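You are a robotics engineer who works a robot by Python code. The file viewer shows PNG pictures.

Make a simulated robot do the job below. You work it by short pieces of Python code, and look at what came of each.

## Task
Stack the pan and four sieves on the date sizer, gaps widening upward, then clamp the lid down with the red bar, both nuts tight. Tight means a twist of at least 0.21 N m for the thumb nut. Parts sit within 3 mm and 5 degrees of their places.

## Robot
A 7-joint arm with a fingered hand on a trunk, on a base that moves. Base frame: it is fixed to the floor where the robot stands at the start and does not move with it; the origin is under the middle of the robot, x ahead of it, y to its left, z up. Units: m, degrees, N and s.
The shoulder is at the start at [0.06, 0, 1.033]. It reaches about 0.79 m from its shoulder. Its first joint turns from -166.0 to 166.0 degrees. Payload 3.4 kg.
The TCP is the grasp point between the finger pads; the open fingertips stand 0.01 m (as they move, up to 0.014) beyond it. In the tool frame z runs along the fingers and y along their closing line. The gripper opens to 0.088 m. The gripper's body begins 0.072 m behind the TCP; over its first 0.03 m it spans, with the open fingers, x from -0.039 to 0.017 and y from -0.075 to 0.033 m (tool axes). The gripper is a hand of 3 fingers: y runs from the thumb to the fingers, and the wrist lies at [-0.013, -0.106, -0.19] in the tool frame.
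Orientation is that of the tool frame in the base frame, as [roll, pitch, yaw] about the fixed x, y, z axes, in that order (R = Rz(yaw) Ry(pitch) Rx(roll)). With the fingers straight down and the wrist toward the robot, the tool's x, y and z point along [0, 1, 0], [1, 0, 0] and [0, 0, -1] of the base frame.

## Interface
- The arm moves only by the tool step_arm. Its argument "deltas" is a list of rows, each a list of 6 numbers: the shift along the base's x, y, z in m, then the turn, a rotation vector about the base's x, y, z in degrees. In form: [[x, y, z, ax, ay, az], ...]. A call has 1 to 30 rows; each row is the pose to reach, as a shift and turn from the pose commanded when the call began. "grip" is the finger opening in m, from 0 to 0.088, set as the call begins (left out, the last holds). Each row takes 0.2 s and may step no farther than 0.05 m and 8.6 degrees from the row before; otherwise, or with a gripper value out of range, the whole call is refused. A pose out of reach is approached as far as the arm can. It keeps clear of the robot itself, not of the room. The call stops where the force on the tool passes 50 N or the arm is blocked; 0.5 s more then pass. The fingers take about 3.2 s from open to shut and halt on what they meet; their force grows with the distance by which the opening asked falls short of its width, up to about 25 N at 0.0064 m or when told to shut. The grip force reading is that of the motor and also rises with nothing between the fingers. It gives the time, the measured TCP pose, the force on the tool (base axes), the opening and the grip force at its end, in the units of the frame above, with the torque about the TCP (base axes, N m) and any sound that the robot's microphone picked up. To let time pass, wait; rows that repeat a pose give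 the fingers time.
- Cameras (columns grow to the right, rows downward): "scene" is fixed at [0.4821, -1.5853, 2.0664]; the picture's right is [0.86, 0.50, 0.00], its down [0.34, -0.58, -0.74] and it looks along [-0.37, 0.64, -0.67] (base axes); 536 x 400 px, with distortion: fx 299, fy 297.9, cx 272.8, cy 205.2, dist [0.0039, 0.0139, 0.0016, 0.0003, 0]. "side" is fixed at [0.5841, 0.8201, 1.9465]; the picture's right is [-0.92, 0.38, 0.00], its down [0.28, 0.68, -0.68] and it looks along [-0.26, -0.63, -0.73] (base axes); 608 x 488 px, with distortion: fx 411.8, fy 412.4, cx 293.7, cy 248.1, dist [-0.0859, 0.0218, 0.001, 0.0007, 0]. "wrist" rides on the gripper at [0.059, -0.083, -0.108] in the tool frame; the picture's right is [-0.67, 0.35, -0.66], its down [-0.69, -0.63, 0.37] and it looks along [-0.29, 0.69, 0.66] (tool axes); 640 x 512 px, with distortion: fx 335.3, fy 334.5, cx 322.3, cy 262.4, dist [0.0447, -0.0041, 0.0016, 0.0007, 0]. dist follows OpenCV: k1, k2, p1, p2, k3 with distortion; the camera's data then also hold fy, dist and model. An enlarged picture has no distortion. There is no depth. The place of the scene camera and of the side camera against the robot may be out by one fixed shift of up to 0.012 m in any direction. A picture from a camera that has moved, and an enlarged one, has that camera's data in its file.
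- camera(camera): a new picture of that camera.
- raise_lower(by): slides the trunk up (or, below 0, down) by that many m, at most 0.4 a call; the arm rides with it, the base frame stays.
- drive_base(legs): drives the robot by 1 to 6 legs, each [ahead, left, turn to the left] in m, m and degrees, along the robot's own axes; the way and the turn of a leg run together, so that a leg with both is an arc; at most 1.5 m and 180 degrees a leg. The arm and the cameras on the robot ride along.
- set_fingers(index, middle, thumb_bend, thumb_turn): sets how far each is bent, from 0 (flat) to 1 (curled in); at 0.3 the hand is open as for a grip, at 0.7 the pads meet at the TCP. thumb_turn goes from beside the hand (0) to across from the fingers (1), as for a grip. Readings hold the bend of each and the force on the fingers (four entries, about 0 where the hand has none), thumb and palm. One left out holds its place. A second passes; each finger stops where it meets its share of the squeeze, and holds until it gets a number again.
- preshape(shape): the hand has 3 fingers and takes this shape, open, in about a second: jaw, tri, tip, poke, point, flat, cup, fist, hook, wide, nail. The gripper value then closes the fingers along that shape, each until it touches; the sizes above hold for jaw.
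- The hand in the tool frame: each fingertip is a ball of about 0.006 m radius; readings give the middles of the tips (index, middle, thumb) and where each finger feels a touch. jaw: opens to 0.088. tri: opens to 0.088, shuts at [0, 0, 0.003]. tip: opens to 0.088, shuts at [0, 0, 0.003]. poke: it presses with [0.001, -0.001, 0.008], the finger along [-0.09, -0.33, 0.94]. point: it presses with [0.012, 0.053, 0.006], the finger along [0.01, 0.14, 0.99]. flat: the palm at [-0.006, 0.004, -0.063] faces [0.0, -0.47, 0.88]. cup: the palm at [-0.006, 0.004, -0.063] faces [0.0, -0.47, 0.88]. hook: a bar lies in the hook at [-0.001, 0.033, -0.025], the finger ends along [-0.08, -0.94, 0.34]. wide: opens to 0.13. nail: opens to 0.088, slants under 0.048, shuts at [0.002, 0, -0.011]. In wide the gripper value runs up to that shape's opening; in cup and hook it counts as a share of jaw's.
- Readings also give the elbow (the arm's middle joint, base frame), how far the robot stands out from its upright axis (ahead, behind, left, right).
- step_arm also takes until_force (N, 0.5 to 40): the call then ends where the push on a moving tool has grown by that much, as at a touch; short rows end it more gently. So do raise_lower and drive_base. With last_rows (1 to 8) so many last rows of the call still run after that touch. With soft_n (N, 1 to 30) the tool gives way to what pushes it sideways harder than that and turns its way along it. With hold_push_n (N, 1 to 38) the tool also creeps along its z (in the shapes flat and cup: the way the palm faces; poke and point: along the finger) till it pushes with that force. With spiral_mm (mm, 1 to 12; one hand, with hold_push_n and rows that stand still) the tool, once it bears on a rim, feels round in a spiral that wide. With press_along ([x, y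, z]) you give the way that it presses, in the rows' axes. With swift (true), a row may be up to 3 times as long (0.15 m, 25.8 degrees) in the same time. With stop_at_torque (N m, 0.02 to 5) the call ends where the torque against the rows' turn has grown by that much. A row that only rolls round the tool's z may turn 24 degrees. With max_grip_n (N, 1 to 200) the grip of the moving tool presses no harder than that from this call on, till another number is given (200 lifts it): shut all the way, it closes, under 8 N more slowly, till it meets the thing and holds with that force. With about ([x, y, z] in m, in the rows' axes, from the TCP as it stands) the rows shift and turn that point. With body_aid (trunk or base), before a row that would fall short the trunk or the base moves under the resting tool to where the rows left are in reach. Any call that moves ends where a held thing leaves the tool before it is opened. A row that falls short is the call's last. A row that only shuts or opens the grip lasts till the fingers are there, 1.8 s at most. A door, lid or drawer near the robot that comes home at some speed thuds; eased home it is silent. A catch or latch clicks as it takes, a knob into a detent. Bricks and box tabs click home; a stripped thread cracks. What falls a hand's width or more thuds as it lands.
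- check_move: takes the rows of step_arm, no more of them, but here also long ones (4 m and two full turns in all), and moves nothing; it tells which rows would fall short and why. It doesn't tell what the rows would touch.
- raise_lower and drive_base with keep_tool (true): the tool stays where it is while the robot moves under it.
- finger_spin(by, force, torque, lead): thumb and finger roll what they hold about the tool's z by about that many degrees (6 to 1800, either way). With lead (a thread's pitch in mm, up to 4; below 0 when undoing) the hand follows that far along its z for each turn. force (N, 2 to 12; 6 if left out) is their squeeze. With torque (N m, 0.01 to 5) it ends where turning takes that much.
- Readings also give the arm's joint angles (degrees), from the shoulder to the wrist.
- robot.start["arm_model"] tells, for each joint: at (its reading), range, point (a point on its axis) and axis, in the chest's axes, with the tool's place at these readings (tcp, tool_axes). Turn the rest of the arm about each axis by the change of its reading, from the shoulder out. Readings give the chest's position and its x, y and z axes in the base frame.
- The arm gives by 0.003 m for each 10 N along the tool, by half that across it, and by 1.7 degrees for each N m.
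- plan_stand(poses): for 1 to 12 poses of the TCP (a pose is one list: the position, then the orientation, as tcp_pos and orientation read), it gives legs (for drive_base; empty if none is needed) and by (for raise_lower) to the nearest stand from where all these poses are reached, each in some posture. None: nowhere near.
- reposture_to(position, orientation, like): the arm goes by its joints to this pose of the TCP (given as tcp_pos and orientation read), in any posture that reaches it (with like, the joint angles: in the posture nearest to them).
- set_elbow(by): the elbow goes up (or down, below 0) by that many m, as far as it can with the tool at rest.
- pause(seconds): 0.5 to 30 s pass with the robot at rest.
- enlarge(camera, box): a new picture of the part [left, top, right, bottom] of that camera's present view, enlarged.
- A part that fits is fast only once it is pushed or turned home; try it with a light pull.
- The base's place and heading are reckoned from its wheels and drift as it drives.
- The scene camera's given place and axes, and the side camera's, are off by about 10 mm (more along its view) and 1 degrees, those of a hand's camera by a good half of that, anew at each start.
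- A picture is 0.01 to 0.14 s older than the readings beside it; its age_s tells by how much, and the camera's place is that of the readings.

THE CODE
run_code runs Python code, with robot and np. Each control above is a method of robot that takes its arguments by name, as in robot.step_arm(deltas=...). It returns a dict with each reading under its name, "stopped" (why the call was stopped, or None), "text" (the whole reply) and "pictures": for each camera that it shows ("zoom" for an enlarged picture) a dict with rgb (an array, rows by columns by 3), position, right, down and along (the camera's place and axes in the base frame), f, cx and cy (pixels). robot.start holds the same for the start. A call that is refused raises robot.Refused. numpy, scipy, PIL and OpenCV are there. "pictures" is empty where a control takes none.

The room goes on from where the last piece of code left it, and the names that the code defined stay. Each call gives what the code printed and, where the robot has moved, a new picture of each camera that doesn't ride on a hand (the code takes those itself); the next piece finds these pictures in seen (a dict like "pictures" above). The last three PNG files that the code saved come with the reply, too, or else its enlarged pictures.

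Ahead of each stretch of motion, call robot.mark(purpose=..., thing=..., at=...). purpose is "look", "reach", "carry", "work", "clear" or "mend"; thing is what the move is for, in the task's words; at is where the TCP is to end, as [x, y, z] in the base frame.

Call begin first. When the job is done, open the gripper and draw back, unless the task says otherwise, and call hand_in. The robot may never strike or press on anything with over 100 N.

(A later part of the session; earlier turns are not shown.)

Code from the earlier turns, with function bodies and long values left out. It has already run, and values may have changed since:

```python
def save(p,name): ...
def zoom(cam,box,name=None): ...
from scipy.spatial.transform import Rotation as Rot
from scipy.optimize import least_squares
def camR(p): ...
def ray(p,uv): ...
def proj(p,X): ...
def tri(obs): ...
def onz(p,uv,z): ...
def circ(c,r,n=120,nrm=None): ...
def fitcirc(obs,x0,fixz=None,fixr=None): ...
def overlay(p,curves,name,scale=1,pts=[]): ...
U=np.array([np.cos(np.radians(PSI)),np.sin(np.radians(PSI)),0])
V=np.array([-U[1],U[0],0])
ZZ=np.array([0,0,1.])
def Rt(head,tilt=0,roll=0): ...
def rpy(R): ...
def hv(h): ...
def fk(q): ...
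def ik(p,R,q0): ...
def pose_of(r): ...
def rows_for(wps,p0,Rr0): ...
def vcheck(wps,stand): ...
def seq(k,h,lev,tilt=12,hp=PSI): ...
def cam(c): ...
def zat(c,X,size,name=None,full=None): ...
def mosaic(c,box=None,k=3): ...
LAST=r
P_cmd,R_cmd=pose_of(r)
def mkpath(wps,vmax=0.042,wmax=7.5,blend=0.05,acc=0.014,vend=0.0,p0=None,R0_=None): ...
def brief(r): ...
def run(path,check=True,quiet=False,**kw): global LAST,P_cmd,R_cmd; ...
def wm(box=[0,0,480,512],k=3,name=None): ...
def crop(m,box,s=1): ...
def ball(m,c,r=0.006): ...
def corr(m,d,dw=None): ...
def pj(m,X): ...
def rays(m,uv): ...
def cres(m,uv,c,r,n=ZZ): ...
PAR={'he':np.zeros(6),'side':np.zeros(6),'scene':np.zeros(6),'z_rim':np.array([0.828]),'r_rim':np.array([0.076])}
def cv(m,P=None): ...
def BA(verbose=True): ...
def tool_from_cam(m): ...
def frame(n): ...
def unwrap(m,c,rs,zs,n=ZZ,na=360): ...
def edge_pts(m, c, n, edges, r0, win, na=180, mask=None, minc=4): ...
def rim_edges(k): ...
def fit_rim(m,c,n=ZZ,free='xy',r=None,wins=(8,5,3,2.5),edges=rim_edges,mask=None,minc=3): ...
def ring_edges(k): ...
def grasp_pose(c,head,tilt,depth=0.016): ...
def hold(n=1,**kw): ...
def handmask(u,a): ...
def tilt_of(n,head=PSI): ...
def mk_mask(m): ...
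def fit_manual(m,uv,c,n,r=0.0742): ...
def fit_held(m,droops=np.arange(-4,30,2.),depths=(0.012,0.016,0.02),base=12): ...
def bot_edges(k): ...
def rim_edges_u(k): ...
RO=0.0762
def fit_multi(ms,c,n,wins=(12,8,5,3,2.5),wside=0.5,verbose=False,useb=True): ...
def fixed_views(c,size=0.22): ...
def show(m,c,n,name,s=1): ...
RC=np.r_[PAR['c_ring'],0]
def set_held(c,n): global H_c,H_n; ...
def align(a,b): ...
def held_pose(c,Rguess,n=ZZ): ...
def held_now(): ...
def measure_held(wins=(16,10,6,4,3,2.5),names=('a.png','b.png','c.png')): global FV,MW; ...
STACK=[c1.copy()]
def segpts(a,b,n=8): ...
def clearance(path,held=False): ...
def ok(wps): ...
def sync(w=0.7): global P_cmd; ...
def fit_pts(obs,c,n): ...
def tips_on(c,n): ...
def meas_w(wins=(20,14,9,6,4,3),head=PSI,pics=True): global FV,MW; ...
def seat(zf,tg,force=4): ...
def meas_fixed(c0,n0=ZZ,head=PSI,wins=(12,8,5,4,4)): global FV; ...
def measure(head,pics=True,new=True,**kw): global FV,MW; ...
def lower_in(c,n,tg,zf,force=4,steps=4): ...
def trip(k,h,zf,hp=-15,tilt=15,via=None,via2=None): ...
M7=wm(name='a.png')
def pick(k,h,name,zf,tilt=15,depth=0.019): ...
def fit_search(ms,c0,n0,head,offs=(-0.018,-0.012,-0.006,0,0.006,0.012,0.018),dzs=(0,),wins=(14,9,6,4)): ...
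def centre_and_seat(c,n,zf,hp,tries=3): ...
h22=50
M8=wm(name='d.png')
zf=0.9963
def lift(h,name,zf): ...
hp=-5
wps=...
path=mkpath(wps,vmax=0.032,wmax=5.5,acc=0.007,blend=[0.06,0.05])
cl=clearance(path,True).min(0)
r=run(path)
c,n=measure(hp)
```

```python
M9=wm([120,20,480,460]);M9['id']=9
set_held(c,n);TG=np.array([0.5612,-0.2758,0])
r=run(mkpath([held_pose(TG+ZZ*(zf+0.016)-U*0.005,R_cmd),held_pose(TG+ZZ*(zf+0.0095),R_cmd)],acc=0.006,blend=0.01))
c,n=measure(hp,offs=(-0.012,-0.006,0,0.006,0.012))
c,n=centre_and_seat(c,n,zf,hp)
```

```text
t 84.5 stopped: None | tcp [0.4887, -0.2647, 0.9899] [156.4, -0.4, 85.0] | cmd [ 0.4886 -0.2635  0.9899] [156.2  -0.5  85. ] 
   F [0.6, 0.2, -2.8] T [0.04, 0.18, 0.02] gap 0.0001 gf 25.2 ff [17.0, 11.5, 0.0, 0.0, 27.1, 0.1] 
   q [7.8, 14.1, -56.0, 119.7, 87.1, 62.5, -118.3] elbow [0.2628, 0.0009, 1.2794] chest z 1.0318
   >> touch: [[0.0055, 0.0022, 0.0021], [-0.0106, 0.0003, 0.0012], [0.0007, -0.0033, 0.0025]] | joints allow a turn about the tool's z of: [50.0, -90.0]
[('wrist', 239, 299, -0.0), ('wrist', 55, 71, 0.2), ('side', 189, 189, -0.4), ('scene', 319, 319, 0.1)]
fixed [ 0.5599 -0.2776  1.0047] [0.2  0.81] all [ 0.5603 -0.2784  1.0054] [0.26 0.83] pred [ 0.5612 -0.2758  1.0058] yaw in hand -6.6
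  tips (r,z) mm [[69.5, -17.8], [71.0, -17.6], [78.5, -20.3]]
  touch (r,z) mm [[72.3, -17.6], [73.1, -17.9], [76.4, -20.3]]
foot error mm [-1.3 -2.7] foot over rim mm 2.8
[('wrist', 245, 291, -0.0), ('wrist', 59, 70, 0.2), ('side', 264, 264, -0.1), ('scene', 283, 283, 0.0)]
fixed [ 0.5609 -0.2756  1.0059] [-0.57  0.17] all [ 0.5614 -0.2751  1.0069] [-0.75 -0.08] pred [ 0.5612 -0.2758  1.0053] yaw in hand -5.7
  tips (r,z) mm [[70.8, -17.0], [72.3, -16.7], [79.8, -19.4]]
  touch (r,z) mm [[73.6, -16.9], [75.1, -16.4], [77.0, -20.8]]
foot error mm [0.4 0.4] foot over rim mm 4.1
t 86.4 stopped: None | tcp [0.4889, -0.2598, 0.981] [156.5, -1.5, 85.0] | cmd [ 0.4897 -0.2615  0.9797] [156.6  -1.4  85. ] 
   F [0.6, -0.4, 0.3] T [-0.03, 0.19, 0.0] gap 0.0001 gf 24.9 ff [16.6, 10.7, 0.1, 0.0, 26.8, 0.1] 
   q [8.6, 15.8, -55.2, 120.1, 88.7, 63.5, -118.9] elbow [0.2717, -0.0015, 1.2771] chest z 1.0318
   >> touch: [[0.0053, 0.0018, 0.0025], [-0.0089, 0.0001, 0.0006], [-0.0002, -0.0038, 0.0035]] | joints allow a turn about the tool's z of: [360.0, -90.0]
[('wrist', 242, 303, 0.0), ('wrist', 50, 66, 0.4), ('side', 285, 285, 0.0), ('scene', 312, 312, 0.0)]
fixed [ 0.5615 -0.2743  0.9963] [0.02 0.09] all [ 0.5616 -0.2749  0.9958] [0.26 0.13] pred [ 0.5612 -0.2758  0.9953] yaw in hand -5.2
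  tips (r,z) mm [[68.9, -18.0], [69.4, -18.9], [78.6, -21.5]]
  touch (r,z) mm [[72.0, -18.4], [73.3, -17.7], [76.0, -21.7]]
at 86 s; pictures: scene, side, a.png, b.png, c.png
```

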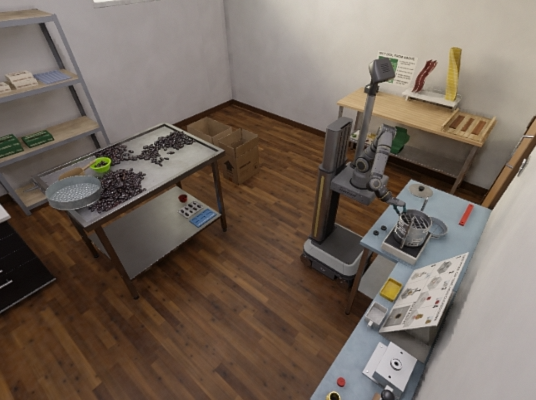

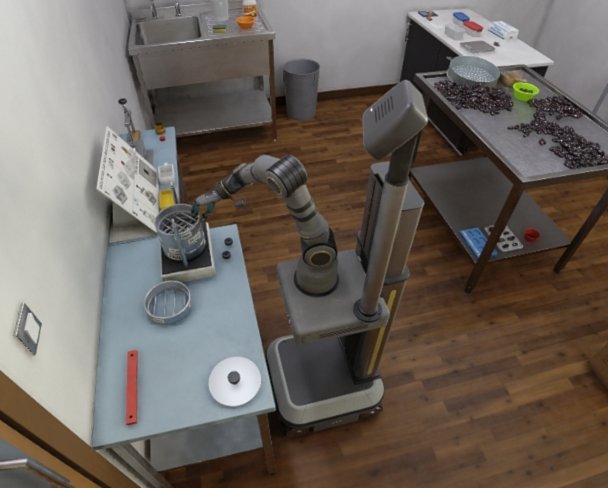

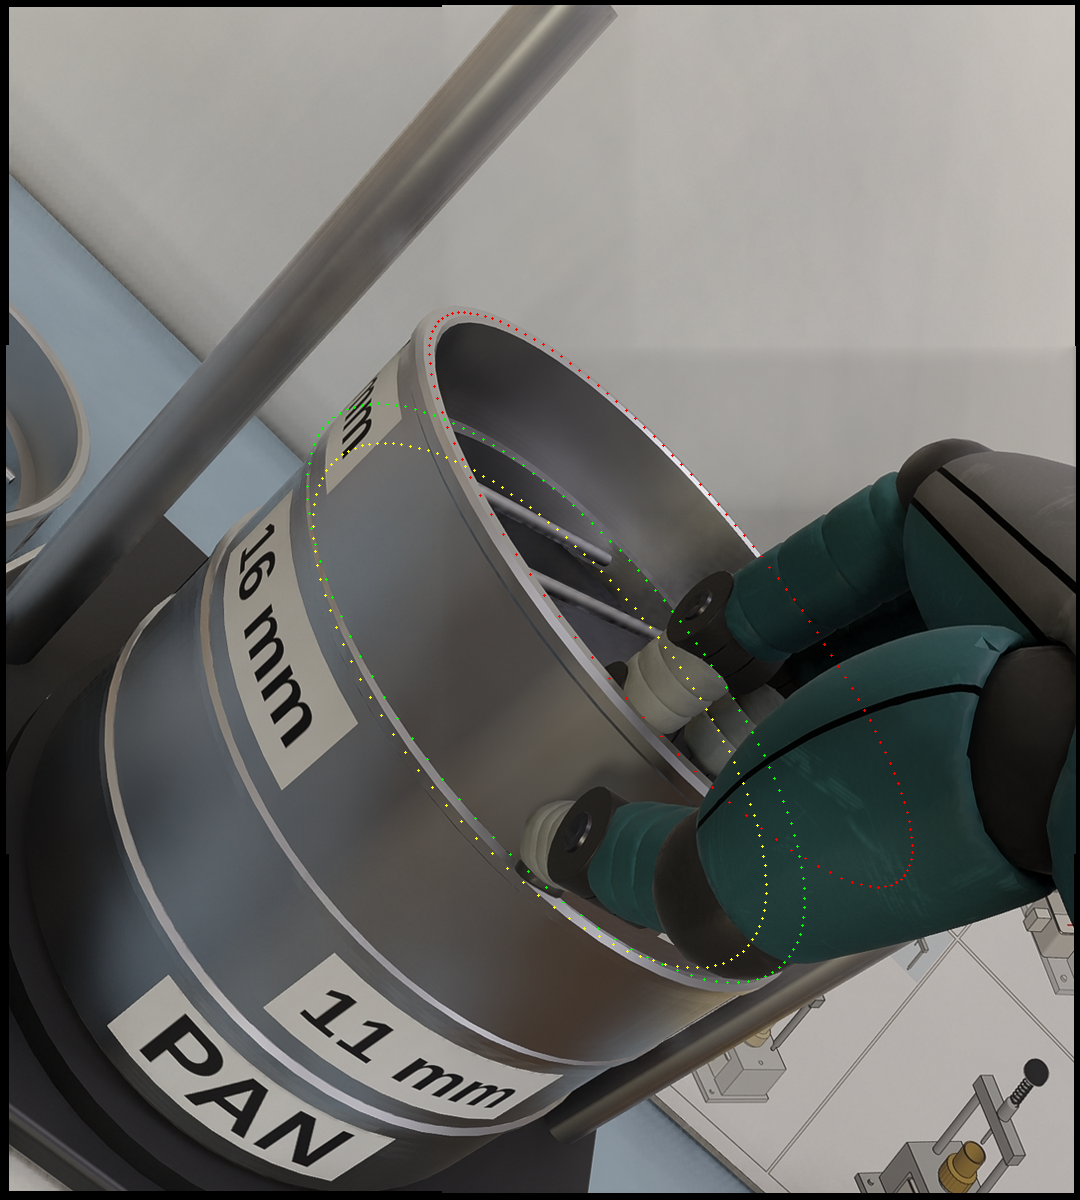

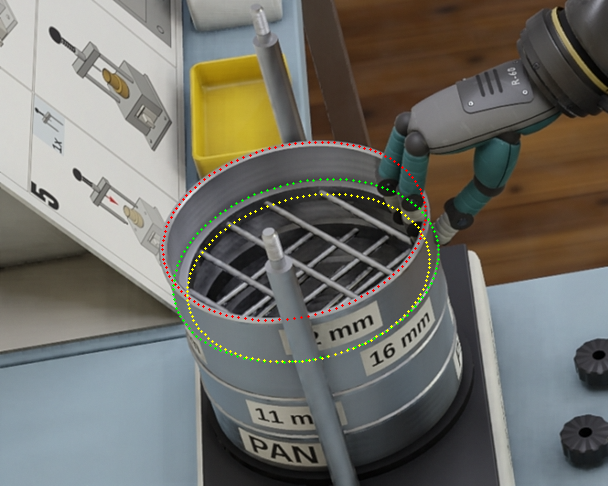

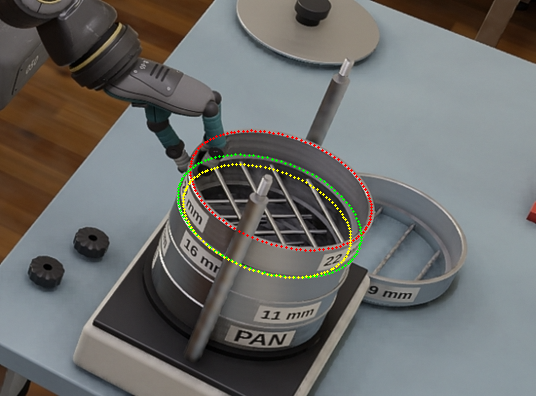

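```python
robot.mark(purpose='clear',thing='22 mm sieve',at=list(map(float,P_cmd+ZZ*0.05)))
r=hold(1,grip=0.024)
c,n=meas_fixed(TG+ZZ*zf,wins=(14,14,9,6,4,4));STACK.append(c.copy())
for h in (5,-10,-25):
    g,Rg=grasp_pose(PAR['c_s29'],h,15,0.019);hp=-12
    go=[(P_cmd+ZZ*0.045,R_cmd),(np.array([0.495,-0.13,1.045]),Rt(10,10)),(g+ZZ*0.12,Rg),(g+ZZ*0.06,Rg),(g,Rg)]
    back=[(g+ZZ*0.06,Rg),(g+ZZ*0.31,Rt((2*h+hp)/3,24)),(RC+ZZ*1.125-hv(hp)*0.074,Rt(hp,24)),(RC+ZZ*1.01-hv(hp)*0.074,Rt(hp,24))]
    print(h,hp,clearance(mkpath(go,blend=[0.012,0.06,0.05,0.01]))[:,0].min().round(3),ok(go+back)[:130])
```

```text
t 87.8 stopped: None | tcp [0.489, -0.2607, 0.9794] [156.7, -1.1, 85.1] | cmd [ 0.4897 -0.2615  0.9797] [156.6  -1.4  85. ] 
   F [0.1, -0.3, 0.2] T [-0.03, 0.01, -0.01] gap 0.0233 gf 0.0 ff [0.0, 0.0, 0.0, 0.0, 0.0, 0.0] 
   q [8.3, 15.6, -55.2, 120.3, 88.5, 62.9, -119.1] elbow [0.2717, -0.0007, 1.2766] chest z 1.0318
   >> mean force: [0.02, -0.1, 0.66] | joints allow a turn about the tool's z of: [360.0, -90.0]
[('side', 284, 284, 0.0), ('scene', 317, 317, 0.0)]
rim [ 0.5616 -0.2743  0.9963] tilt [0.08 0.13] off ring mm [0.5 2. ]
5 -12 0.033 every row is in reach
-10 -12 0.032 every row is in reach
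-25 -12 0.034 every row is in reach
at 88 s; pictures: scene, side, b.png, c.png
```

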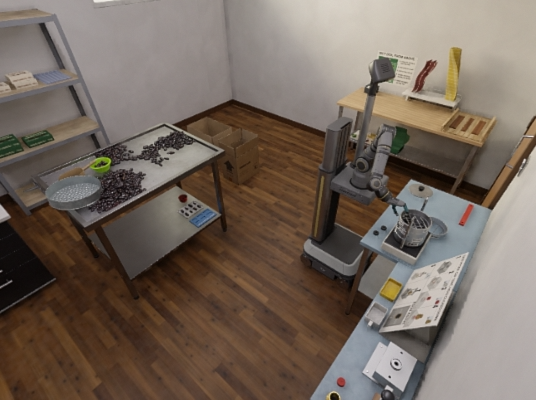

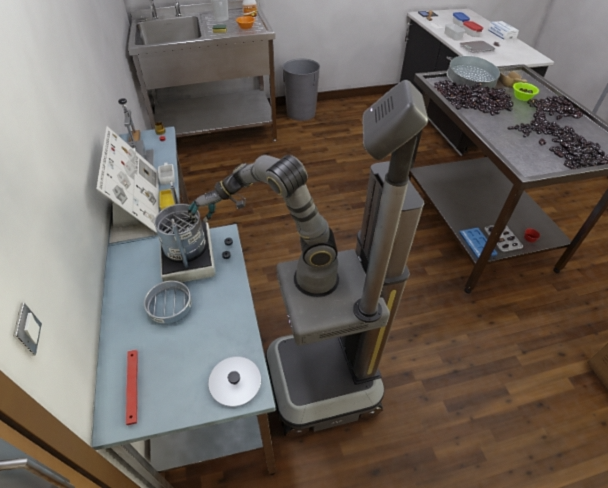

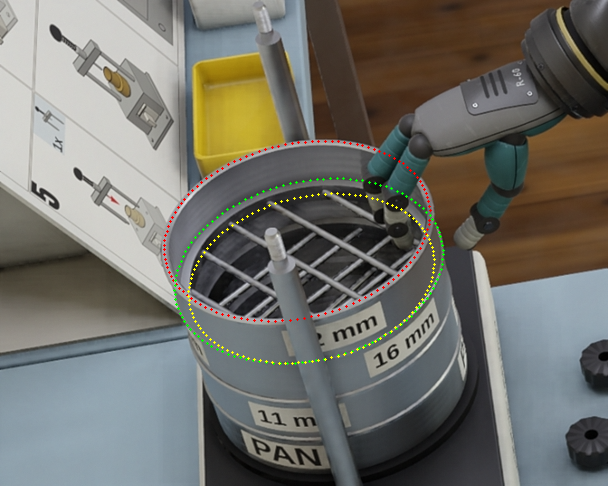

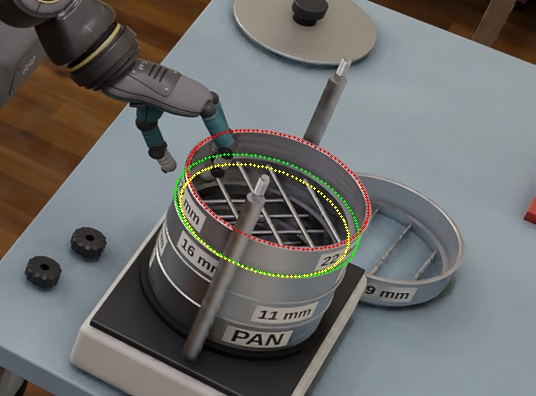

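```python
h29=-10;g,Rg=grasp_pose(PAR['c_s29'],h29,15,0.019);zf=1.0283
robot.mark(purpose='reach',thing='29 mm sieve',at=list(map(float,g)))
path=mkpath([(P_cmd+ZZ*0.05,R_cmd),(np.array([0.495,-0.12,1.045]),Rt(6,10)),(g+ZZ*0.12,Rg),(g+ZZ*0.06,Rg)],blend=[0.012,0.06,0.04])
print(clearance(path)[:,0].min())
r=run(path);assert not r['stopped']
M10=wm(name='d.png');M10['id']=10
c,n,uv,e=fit_rim(cv(M10),np.r_[PAR['c_s29'],0.838],free='xyz',wins=(14,10,6,4,3),mask=handmask);print(c,PAR['c_s29'],len(uv))
assert np.linalg.norm(c[:2]-PAR['c_s29'])<0.005
sync()
t=ok([(g,Rg),(g+ZZ*0.06,Rg),(g+ZZ*0.31,Rt(-10,24)),(RC+ZZ*1.125-hv(hp)*0.074,Rt(hp,24)),(RC+ZZ*1.01-hv(hp)*0.074,Rt(hp,24))]);print(t);assert t.startswith('every')
r=run(mkpath([(g,Rg)]));assert not r['stopped']
r=hold(1,grip=0.0)
if r['finger forces'][4]<19: r=hold(1,grip=0.0)
assert r['finger forces'][4]>18
set_held(np.r_[PAR['c_s29'],0.838],ZZ)
c,n=lift(h29,'29 mm sieve',zf)
```

```text
0.033634904156616206
t 90.7 stopped: None | tcp [0.5941, -0.068, 0.8828] [164.8, 0.0, 80.1] | cmd [ 0.5946 -0.0707  0.8821] [165.  -0.  80.] 
   F [-0.2, 0.1, 0.3] T [0.0, -0.01, 0.0] gap 0.0238 gf 0.1 ff [0.0, 0.0, 0.0, 0.1, 0.1, 0.0] 
   q [-28.9, 13.5, -44.5, 138.1, 140.1, 26.5, -144.0] elbow [0.2793, 0.0613, 1.2791] chest z 1.0323
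   >> joints allow a turn about the tool's z of: [10.0, -210.0]
[ 0.6675 -0.0846  0.839 ] [ 0.6674 -0.0856] 123
every row is in reach
t 92.2 stopped: None | tcp [0.5954, -0.0714, 0.8209] [164.8, -0.1, 80.1] | cmd [ 0.5946 -0.0707  0.8221] [165.  -0.  80.] 
   F [-0.7, -0.1, -0.1] T [0.0, 0.03, 0.03] gap 0.0238 gf 0.2 ff [0.0, 0.0, 0.0, 0.0, 0.0, 0.1] 
   q [-26.2, 31.4, -41.4, 136.1, 148.7, 40.7, -144.6] elbow [0.351, 0.077, 1.2418] chest z 1.0323
   >> joints allow a turn about the tool's z of: [10.0, -210.0]
t 94.9 stopped: None | tcp [0.5965, -0.0723, 0.8219] [164.9, -0.1, 80.1] | cmd [ 0.5946 -0.0707  0.8221] [165.  -0.  80.] 
   F [1.3, 0.2, -0.7] T [0.02, 0.02, -0.05] gap 0.0 gf 25.2 ff [14.0, 8.0, 0.1, 0.0, 21.4, 0.0] 
   q [-26.3, 31.2, -41.5, 136.3, 148.6, 40.7, -144.6] elbow [0.35, 0.0756, 1.2379] chest z 1.0323
   >> mean force: [0.15, -0.2, 0.22] | touch: [[0.0051, -0.0004, 0.0016], [-0.0056, 0.0013, 0.0022], [-0.0002, -0.0039, 0.0028]] | joints allow a turn about the tool's z of: [10.0, -210.0]
t 96.7 stopped: None | tcp [0.5945, -0.0724, 0.8858] [165.3, 0.0, 80.3] | cmd [ 0.5946 -0.0707  0.8871] [165.  -0.  80.] 
   F [0.4, -0.6, -1.3] T [0.0, 0.16, 0.03] gap 0.0 gf 24.7 ff [17.2, 8.9, 0.0, 0.1, 25.7, 0.0] 
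   q [-29.4, 13.1, -45.5, 137.5, 137.3, 25.7, -141.7] elbow [0.2776, 0.0554, 1.2829] chest z 1.0323
   >> touch: [[0.0041, -0.0011, 0.0021], [-0.0075, 0.0009, 0.0022], [0.0005, -0.0039, 0.0028]] | joints allow a turn about the tool's z of: [350.0, -210.0]
[('wrist', 298, 385, -0.0), ('wrist', 5, 49, 2.2), ('side', 307, 307, 0.0), ('scene', 195, 195, 0.4)]
fixed [ 0.6689 -0.0756  0.8938] [7.15 1.88] all [ 0.6693 -0.075   0.8949] [7.15 1.8 ] pred [ 0.6689 -0.0858  0.8912] yaw in hand 6.8
  tips (r,z) mm [[69.6, -20.3], [68.6, -18.3], [79.9, -22.6]]
  touch (r,z) mm [[73.2, -20.1], [73.1, -19.8], [75.9, -21.9]]
at 97 s; pictures: scene, side, a.png, b.png, c.png
```

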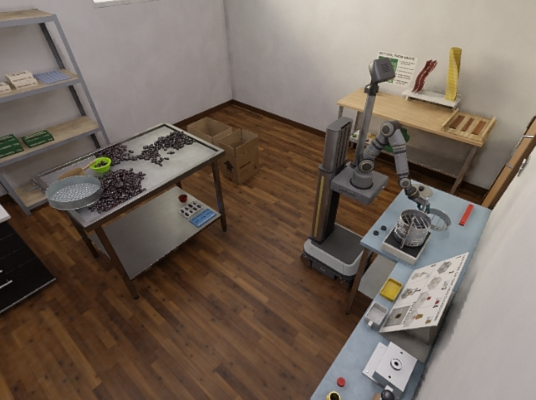

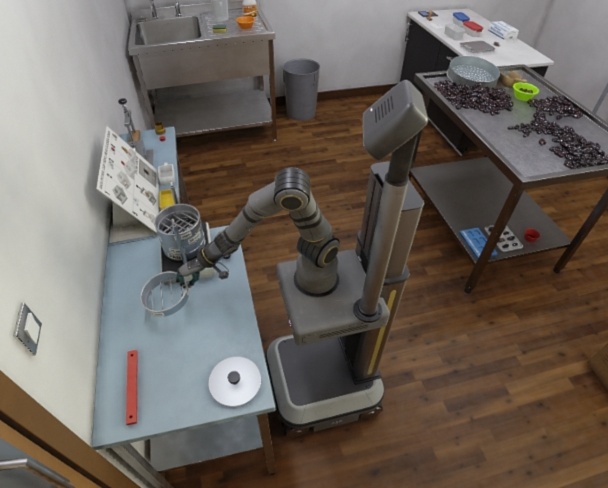

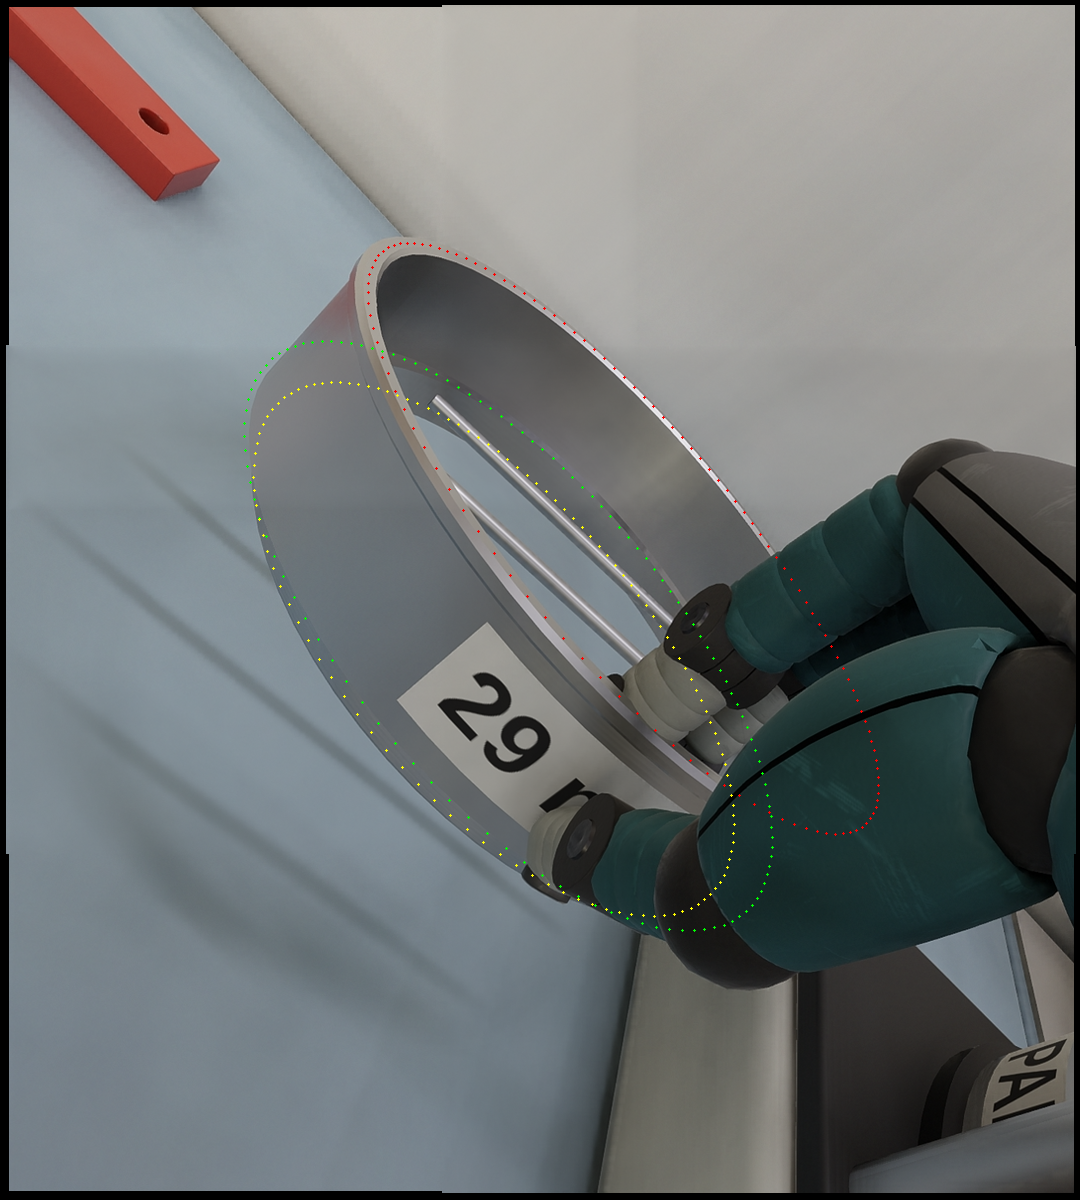

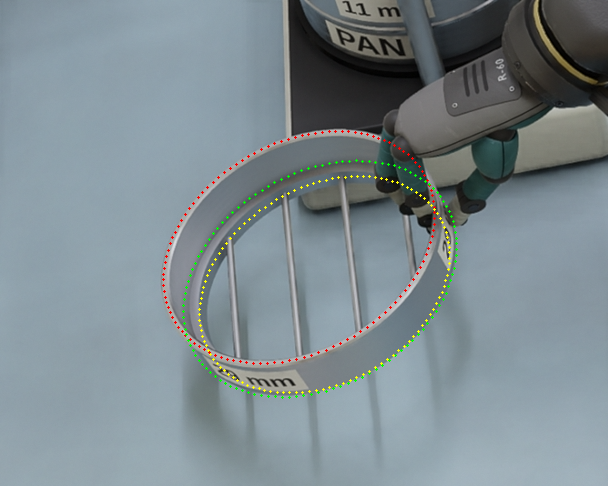

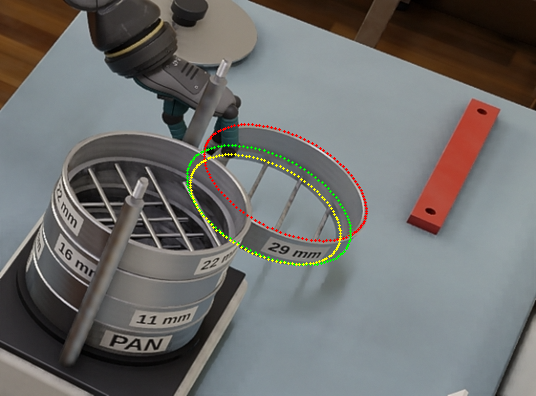

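```python
set_held(c,n);hp=-12
wps=[held_pose([0.668,-0.072,1.155],Rt(-10,22)),held_pose(RC+ZZ*1.135,Rt(hp,22))]
path=mkpath(wps,vmax=0.034,wmax=6,acc=0.007,blend=0.075);cl=clearance(path,True).min(0);print(cl,len(path));assert cl.min()>0.012
r=run(path)
c,n=measure(hp,offs=(-0.024,-0.018,-0.012,-0.006,0,0.006,0.012))
M11=wm([60,60,480,460]);M11['id']=11
```

```text
[0.0333 0.014 ] 18
t 101.9 stopped: None | tcp [0.4891, -0.2689, 1.1192] [158.0, -1.9, 78.1] | cmd [ 0.4883 -0.2689  1.1183] [157.8  -1.8  78. ] 
   F [1.1, 0.6, -2.2] T [0.06, 0.2, -0.01] gap 0.0 gf 25.0 ff [17.7, 6.8, 0.0, 0.0, 24.4, 0.0] 
   q [21.5, -4.0, -35.5, 106.9, 58.9, 52.7, -81.5] elbow [0.1928, 0.0319, 1.2943] chest z 1.032
   >> touch: [[0.0053, 0.0002, 0.0022], [-0.0083, 0.0009, 0.0015], [0.002, -0.0041, 0.0033]] | joints allow a turn about the tool's z of: [180.0, -90.0]
[('wrist', 249, 288, -0.0), ('wrist', 11, 34, 1.2), ('side', 257, 257, -0.1), ('scene', 301, 301, 0.0)]
fixed [ 0.5569 -0.2914  1.1371] [-1.84 -1.37] all [ 0.5571 -0.2913  1.1378] [-2.13 -1.44] pred [ 0.5611 -0.2763  1.135 ] yaw in hand -5.5
  tips (r,z) mm [[68.8, -18.8], [68.0, -19.7], [78.5, -21.9]]
  touch (r,z) mm [[71.8, -19.6], [70.4, -18.8], [75.0, -22.1]]
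at 102 s; pictures: scene, side, a.png, b.png, c.png
```

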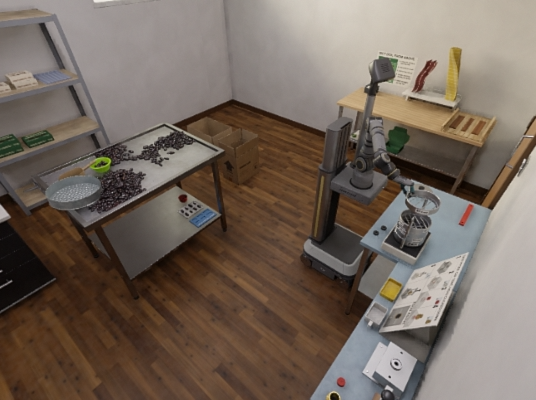

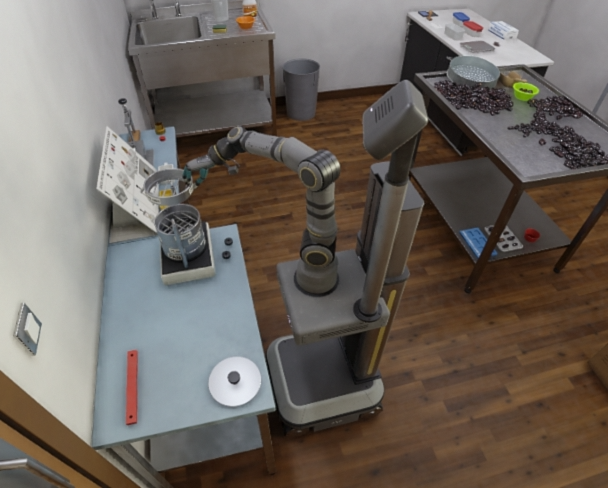

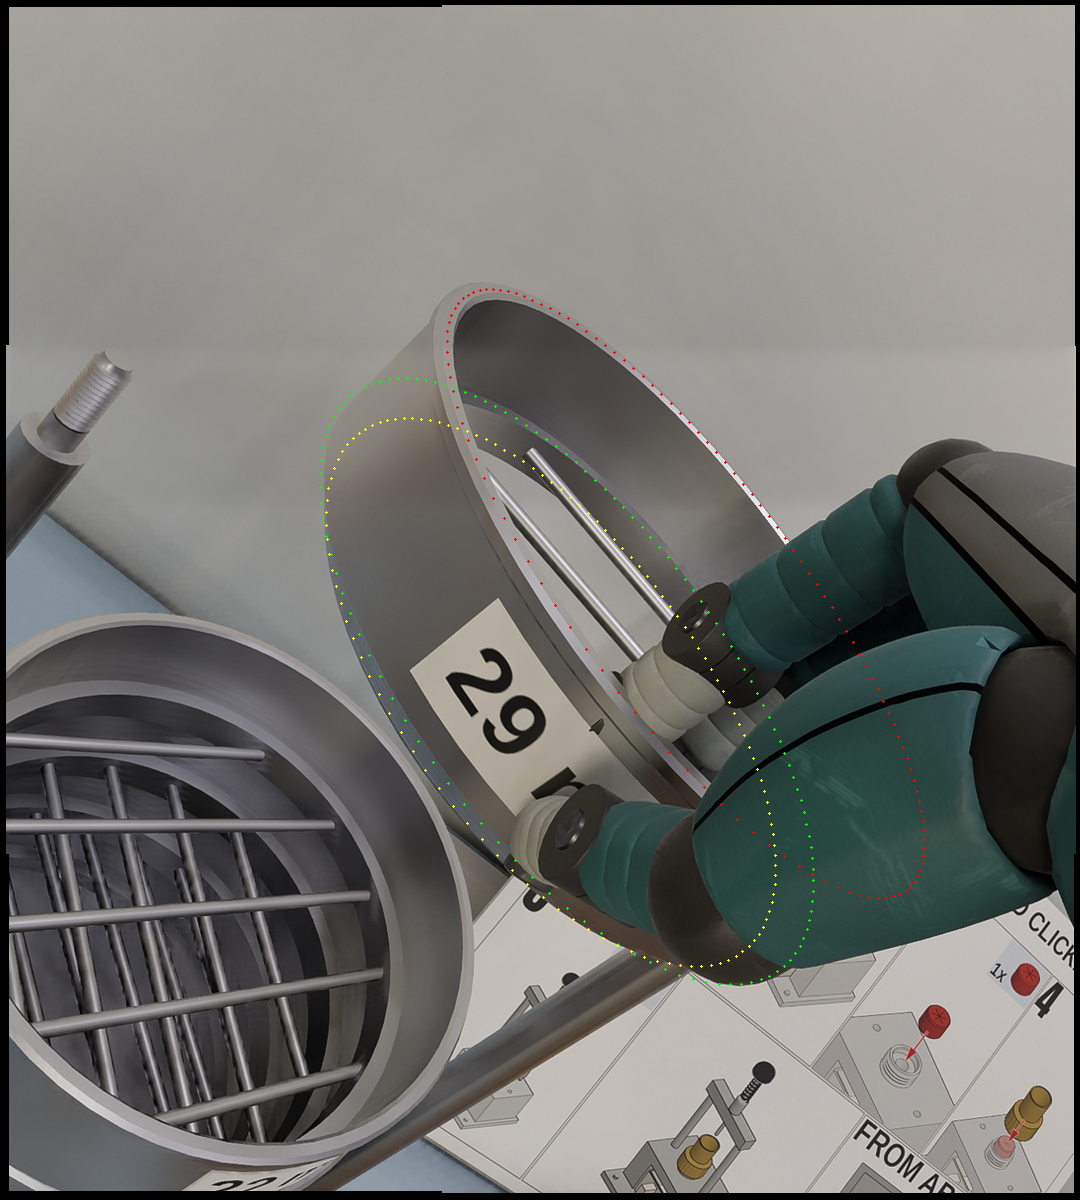

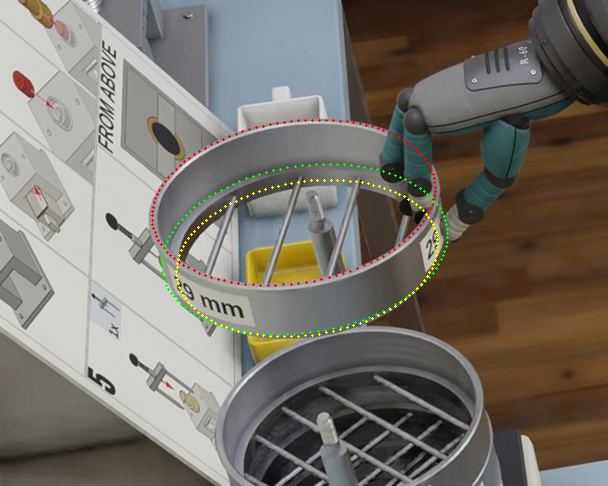

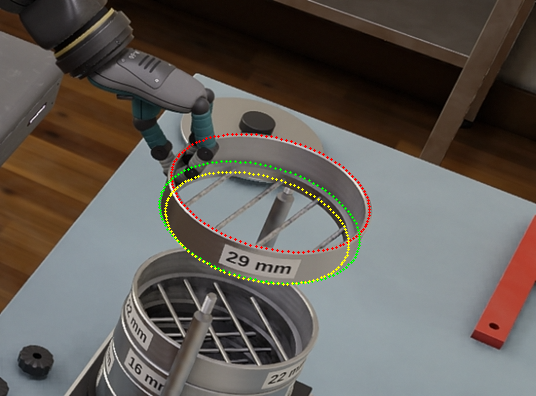

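```python
set_held(c,n);TG=np.array([0.5614,-0.2751,0])
r=run(mkpath([held_pose(TG+ZZ*1.125-V*0.002,R_cmd),held_pose(TG+ZZ*(zf+0.012)-V*0.002,R_cmd)],vmax=0.028,acc=0.006,blend=0.012))
c,n=measure(hp,offs=(-0.012,-0.006,0,0.006,0.012))
c,n=centre_and_seat(c,n,zf,hp)
```

```text
t 104.1 stopped: None | tcp [0.4909, -0.2572, 1.0222] [160.0, -0.4, 78.1] | cmd [ 0.4917 -0.2549  1.0234] [159.8  -0.4  78. ] 
   F [0.4, 0.7, -2.1] T [0.05, 0.16, -0.01] gap 0.0 gf 25.2 ff [18.1, 6.3, 0.0, 0.1, 24.1, 0.0] 
   q [20.2, -0.2, -35.6, 120.6, 72.2, 44.6, -101.2] elbow [0.2096, 0.0216, 1.2914] chest z 1.032
   >> touch: [[0.006, -0.0001, 0.0016], [-0.0097, 0.0014, 0.0008], [0.0023, -0.0039, 0.0039]] | joints allow a turn about the tool's z of: [30.0, -120.0]
[('wrist', 248, 309, -0.2), ('wrist', 48, 68, 0.7), ('side', 294, 294, 0.1), ('scene', 293, 293, 0.1)]
fixed [ 0.5626 -0.2743  1.0387] [0.7  0.53] all [ 0.5629 -0.2734  1.0388] [0.69 0.4 ] pred [ 0.5611 -0.2771  1.0403] yaw in hand -2.4
  tips (r,z) mm [[70.9, -19.9], [69.1, -19.1], [79.5, -22.1]]
  touch (r,z) mm [[73.3, -19.2], [71.8, -18.2], [75.6, -22.7]]
foot error mm [0.8 1. ] foot over rim mm 4.5
t 105.3 stopped: None | tcp [0.4914, -0.2565, 1.0112] [159.0, -0.7, 78.0] | cmd [ 0.4906 -0.256   1.0111] [159.1  -0.9  78. ] 
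   F [0.5, -0.3, 0.0] T [0.02, 0.2, 0.05] gap 0.0 gf 24.9 ff [18.5, 6.5, 0.1, 0.0, 24.4, 0.1] 
   q [20.7, 1.3, -36.0, 122.2, 76.8, 45.5, -106.1] elbow [0.2102, 0.0163, 1.2927] chest z 1.0321
   >> touch: [[0.0056, 0.0004, 0.0016], [-0.0096, 0.0009, 0.0016], [0.002, -0.005, 0.0033]] | joints allow a turn about the tool's z of: [30.0, -120.0]
[('wrist', 258, 312, 0.0), ('wrist', 59, 63, 0.2), ('side', 186, 186, -0.4), ('scene', 304, 304, 0.2)]
fixed [ 0.5614 -0.2745  1.029 ] [-0.32  0.09] all [ 0.5618 -0.2752  1.0298] [-0.35  0.08] pred [ 0.5614 -0.2751  1.0273] yaw in hand -2.8
  tips (r,z) mm [[70.0, -20.2], [68.3, -19.4], [78.7, -22.4]]
  touch (r,z) mm [[71.9, -19.3], [71.2, -19.4], [76.0, -22.9]]
at 105 s; pictures: scene, side, a.png, b.png, c.png
```

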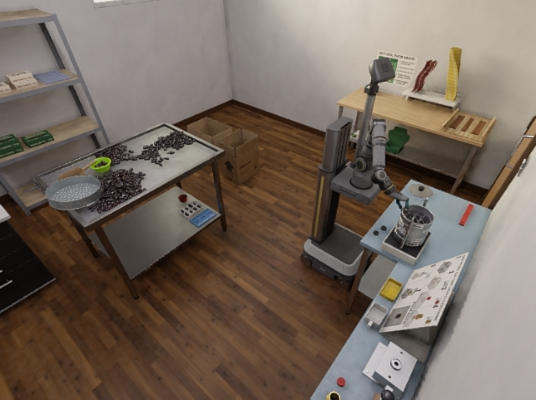

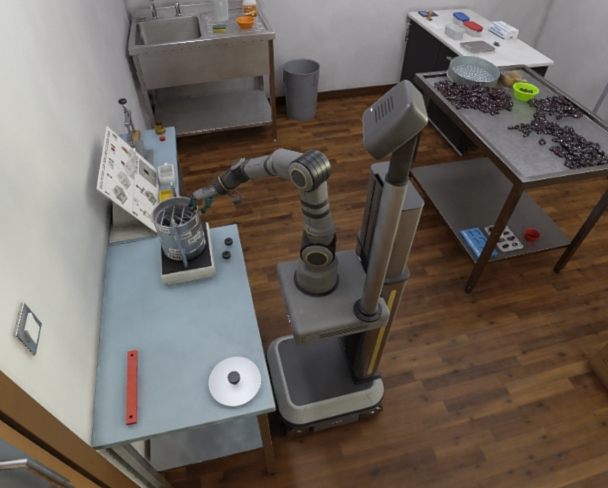

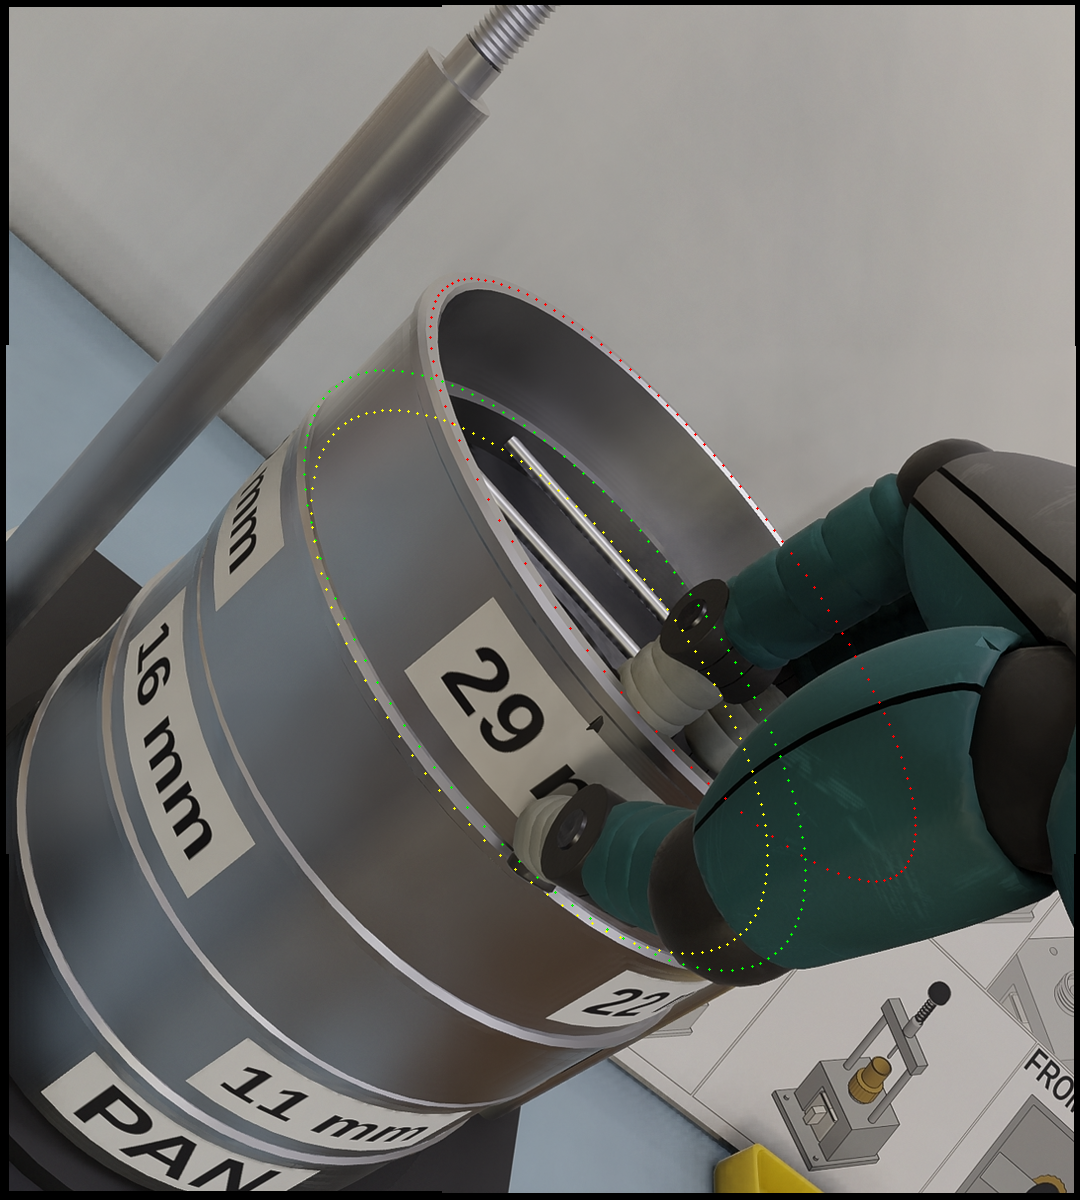

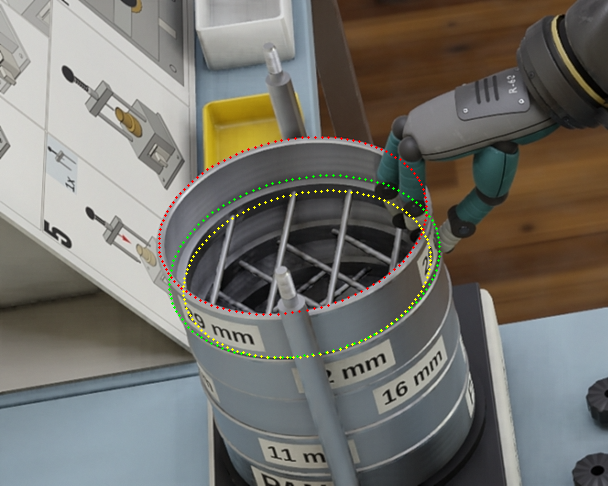

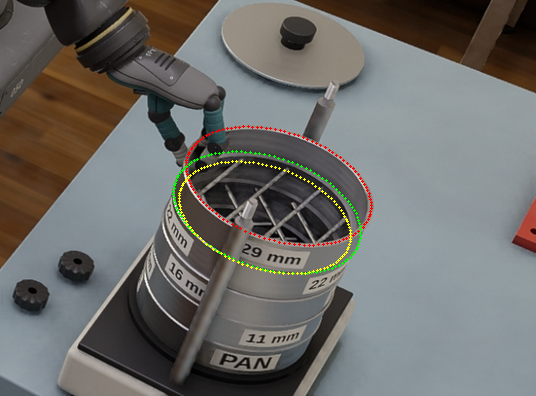

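```python
robot.mark(purpose='clear',thing='29 mm sieve',at=list(map(float,P_cmd+ZZ*0.05)))
r=hold(1,grip=0.024)
c,n=meas_fixed(TG+ZZ*zf,wins=(14,14,9,6,4,4));STACK.append(c.copy())
LV=fixed_views(np.array([0.5434,0.2554,0.815]),0.18)
def lid_edges(k): return [(np.zeros(len(k)),0,k>-0.05)]
def all_edges(k): return [(np.zeros(len(k)),0,np.ones(len(k),bool))]
def fit_disc(ms,c,r,edges,wins=(10,6,4,3,2.5),n=ZZ,minc=2):
    ms=[cv(m) for m in ms];c=np.array(c,float)
    for w in wins:
        ob=[(m,edge_pts(m,c,n,edges,r,w,minc=minc)) for m in ms];ob=[o for o in ob if len(o[1])]
        s=least_squares(lambda x:np.concatenate([cres(m,uv,x[:3],x[3],n) for m,uv in ob]),np.r_[c,r],x_scale=0.001,loss='cauchy',f_scale=max(0.7,w/5));c,r=s.x[:3],s.x[3]
    return c,r,int((np.abs(s.fun)<1.2).sum()),len(s.fun)
LD=fit_disc(LV+[M8,M7],[0.5434,0.2554,0.809],0.0775,lid_edges);print(LD)
KN=fit_disc(LV+[M8],[0.5434,0.2554,0.8333],0.018,lid_edges,wins=(5,4,3,2.5));print(KN)
cs=[circ(LD[0],LD[1]),circ(KN[0],KN[1],40),circ(KN[0]-ZZ*0.012,KN[1],40),circ(np.r_[KN[0][:2],LD[0][2]],0.0125,40)]
overlay(crop(cv(M8),[560,120,920,480],2.5),cs,'a.png');overlay(cv(LV[0]),cs,'b.png');overlay(cv(LV[1]),cs,'c.png',1.5);
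```

```text
t 106.7 stopped: None | tcp [0.4902, -0.2559, 1.0089] [159.0, -0.7, 78.0] | cmd [ 0.4906 -0.256   1.0111] [159.1  -0.9  78. ] 
   F [-0.2, 0.4, -0.7] T [-0.01, 0.0, 0.01] gap 0.0245 gf 0.0 ff [0.0, 0.1, 0.0, 0.0, 0.0, 0.0] 
   q [20.7, 1.4, -36.0, 122.3, 77.1, 45.5, -106.5] elbow [0.2145, 0.02, 1.2922] chest z 1.032
   >> mean force: [-0.04, 0.17, 0.74] | joints allow a turn about the tool's z of: [30.0, -120.0]
[('side', 291, 291, 0.1), ('scene', 291, 291, 0.1)]
rim [ 0.5618 -0.2745  1.0284] tilt [0.08 0.07] off ring mm [0.7 1.8]
(array([0.5439, 0.2576, 0.8096]), np.float64(0.07599445228065942), 239, 275)
(array([0.5439, 0.257 , 0.8346]), np.float64(0.017450048000944143), 270, 284)
at 107 s; pictures: scene, side, a.png, b.png, c.png
```

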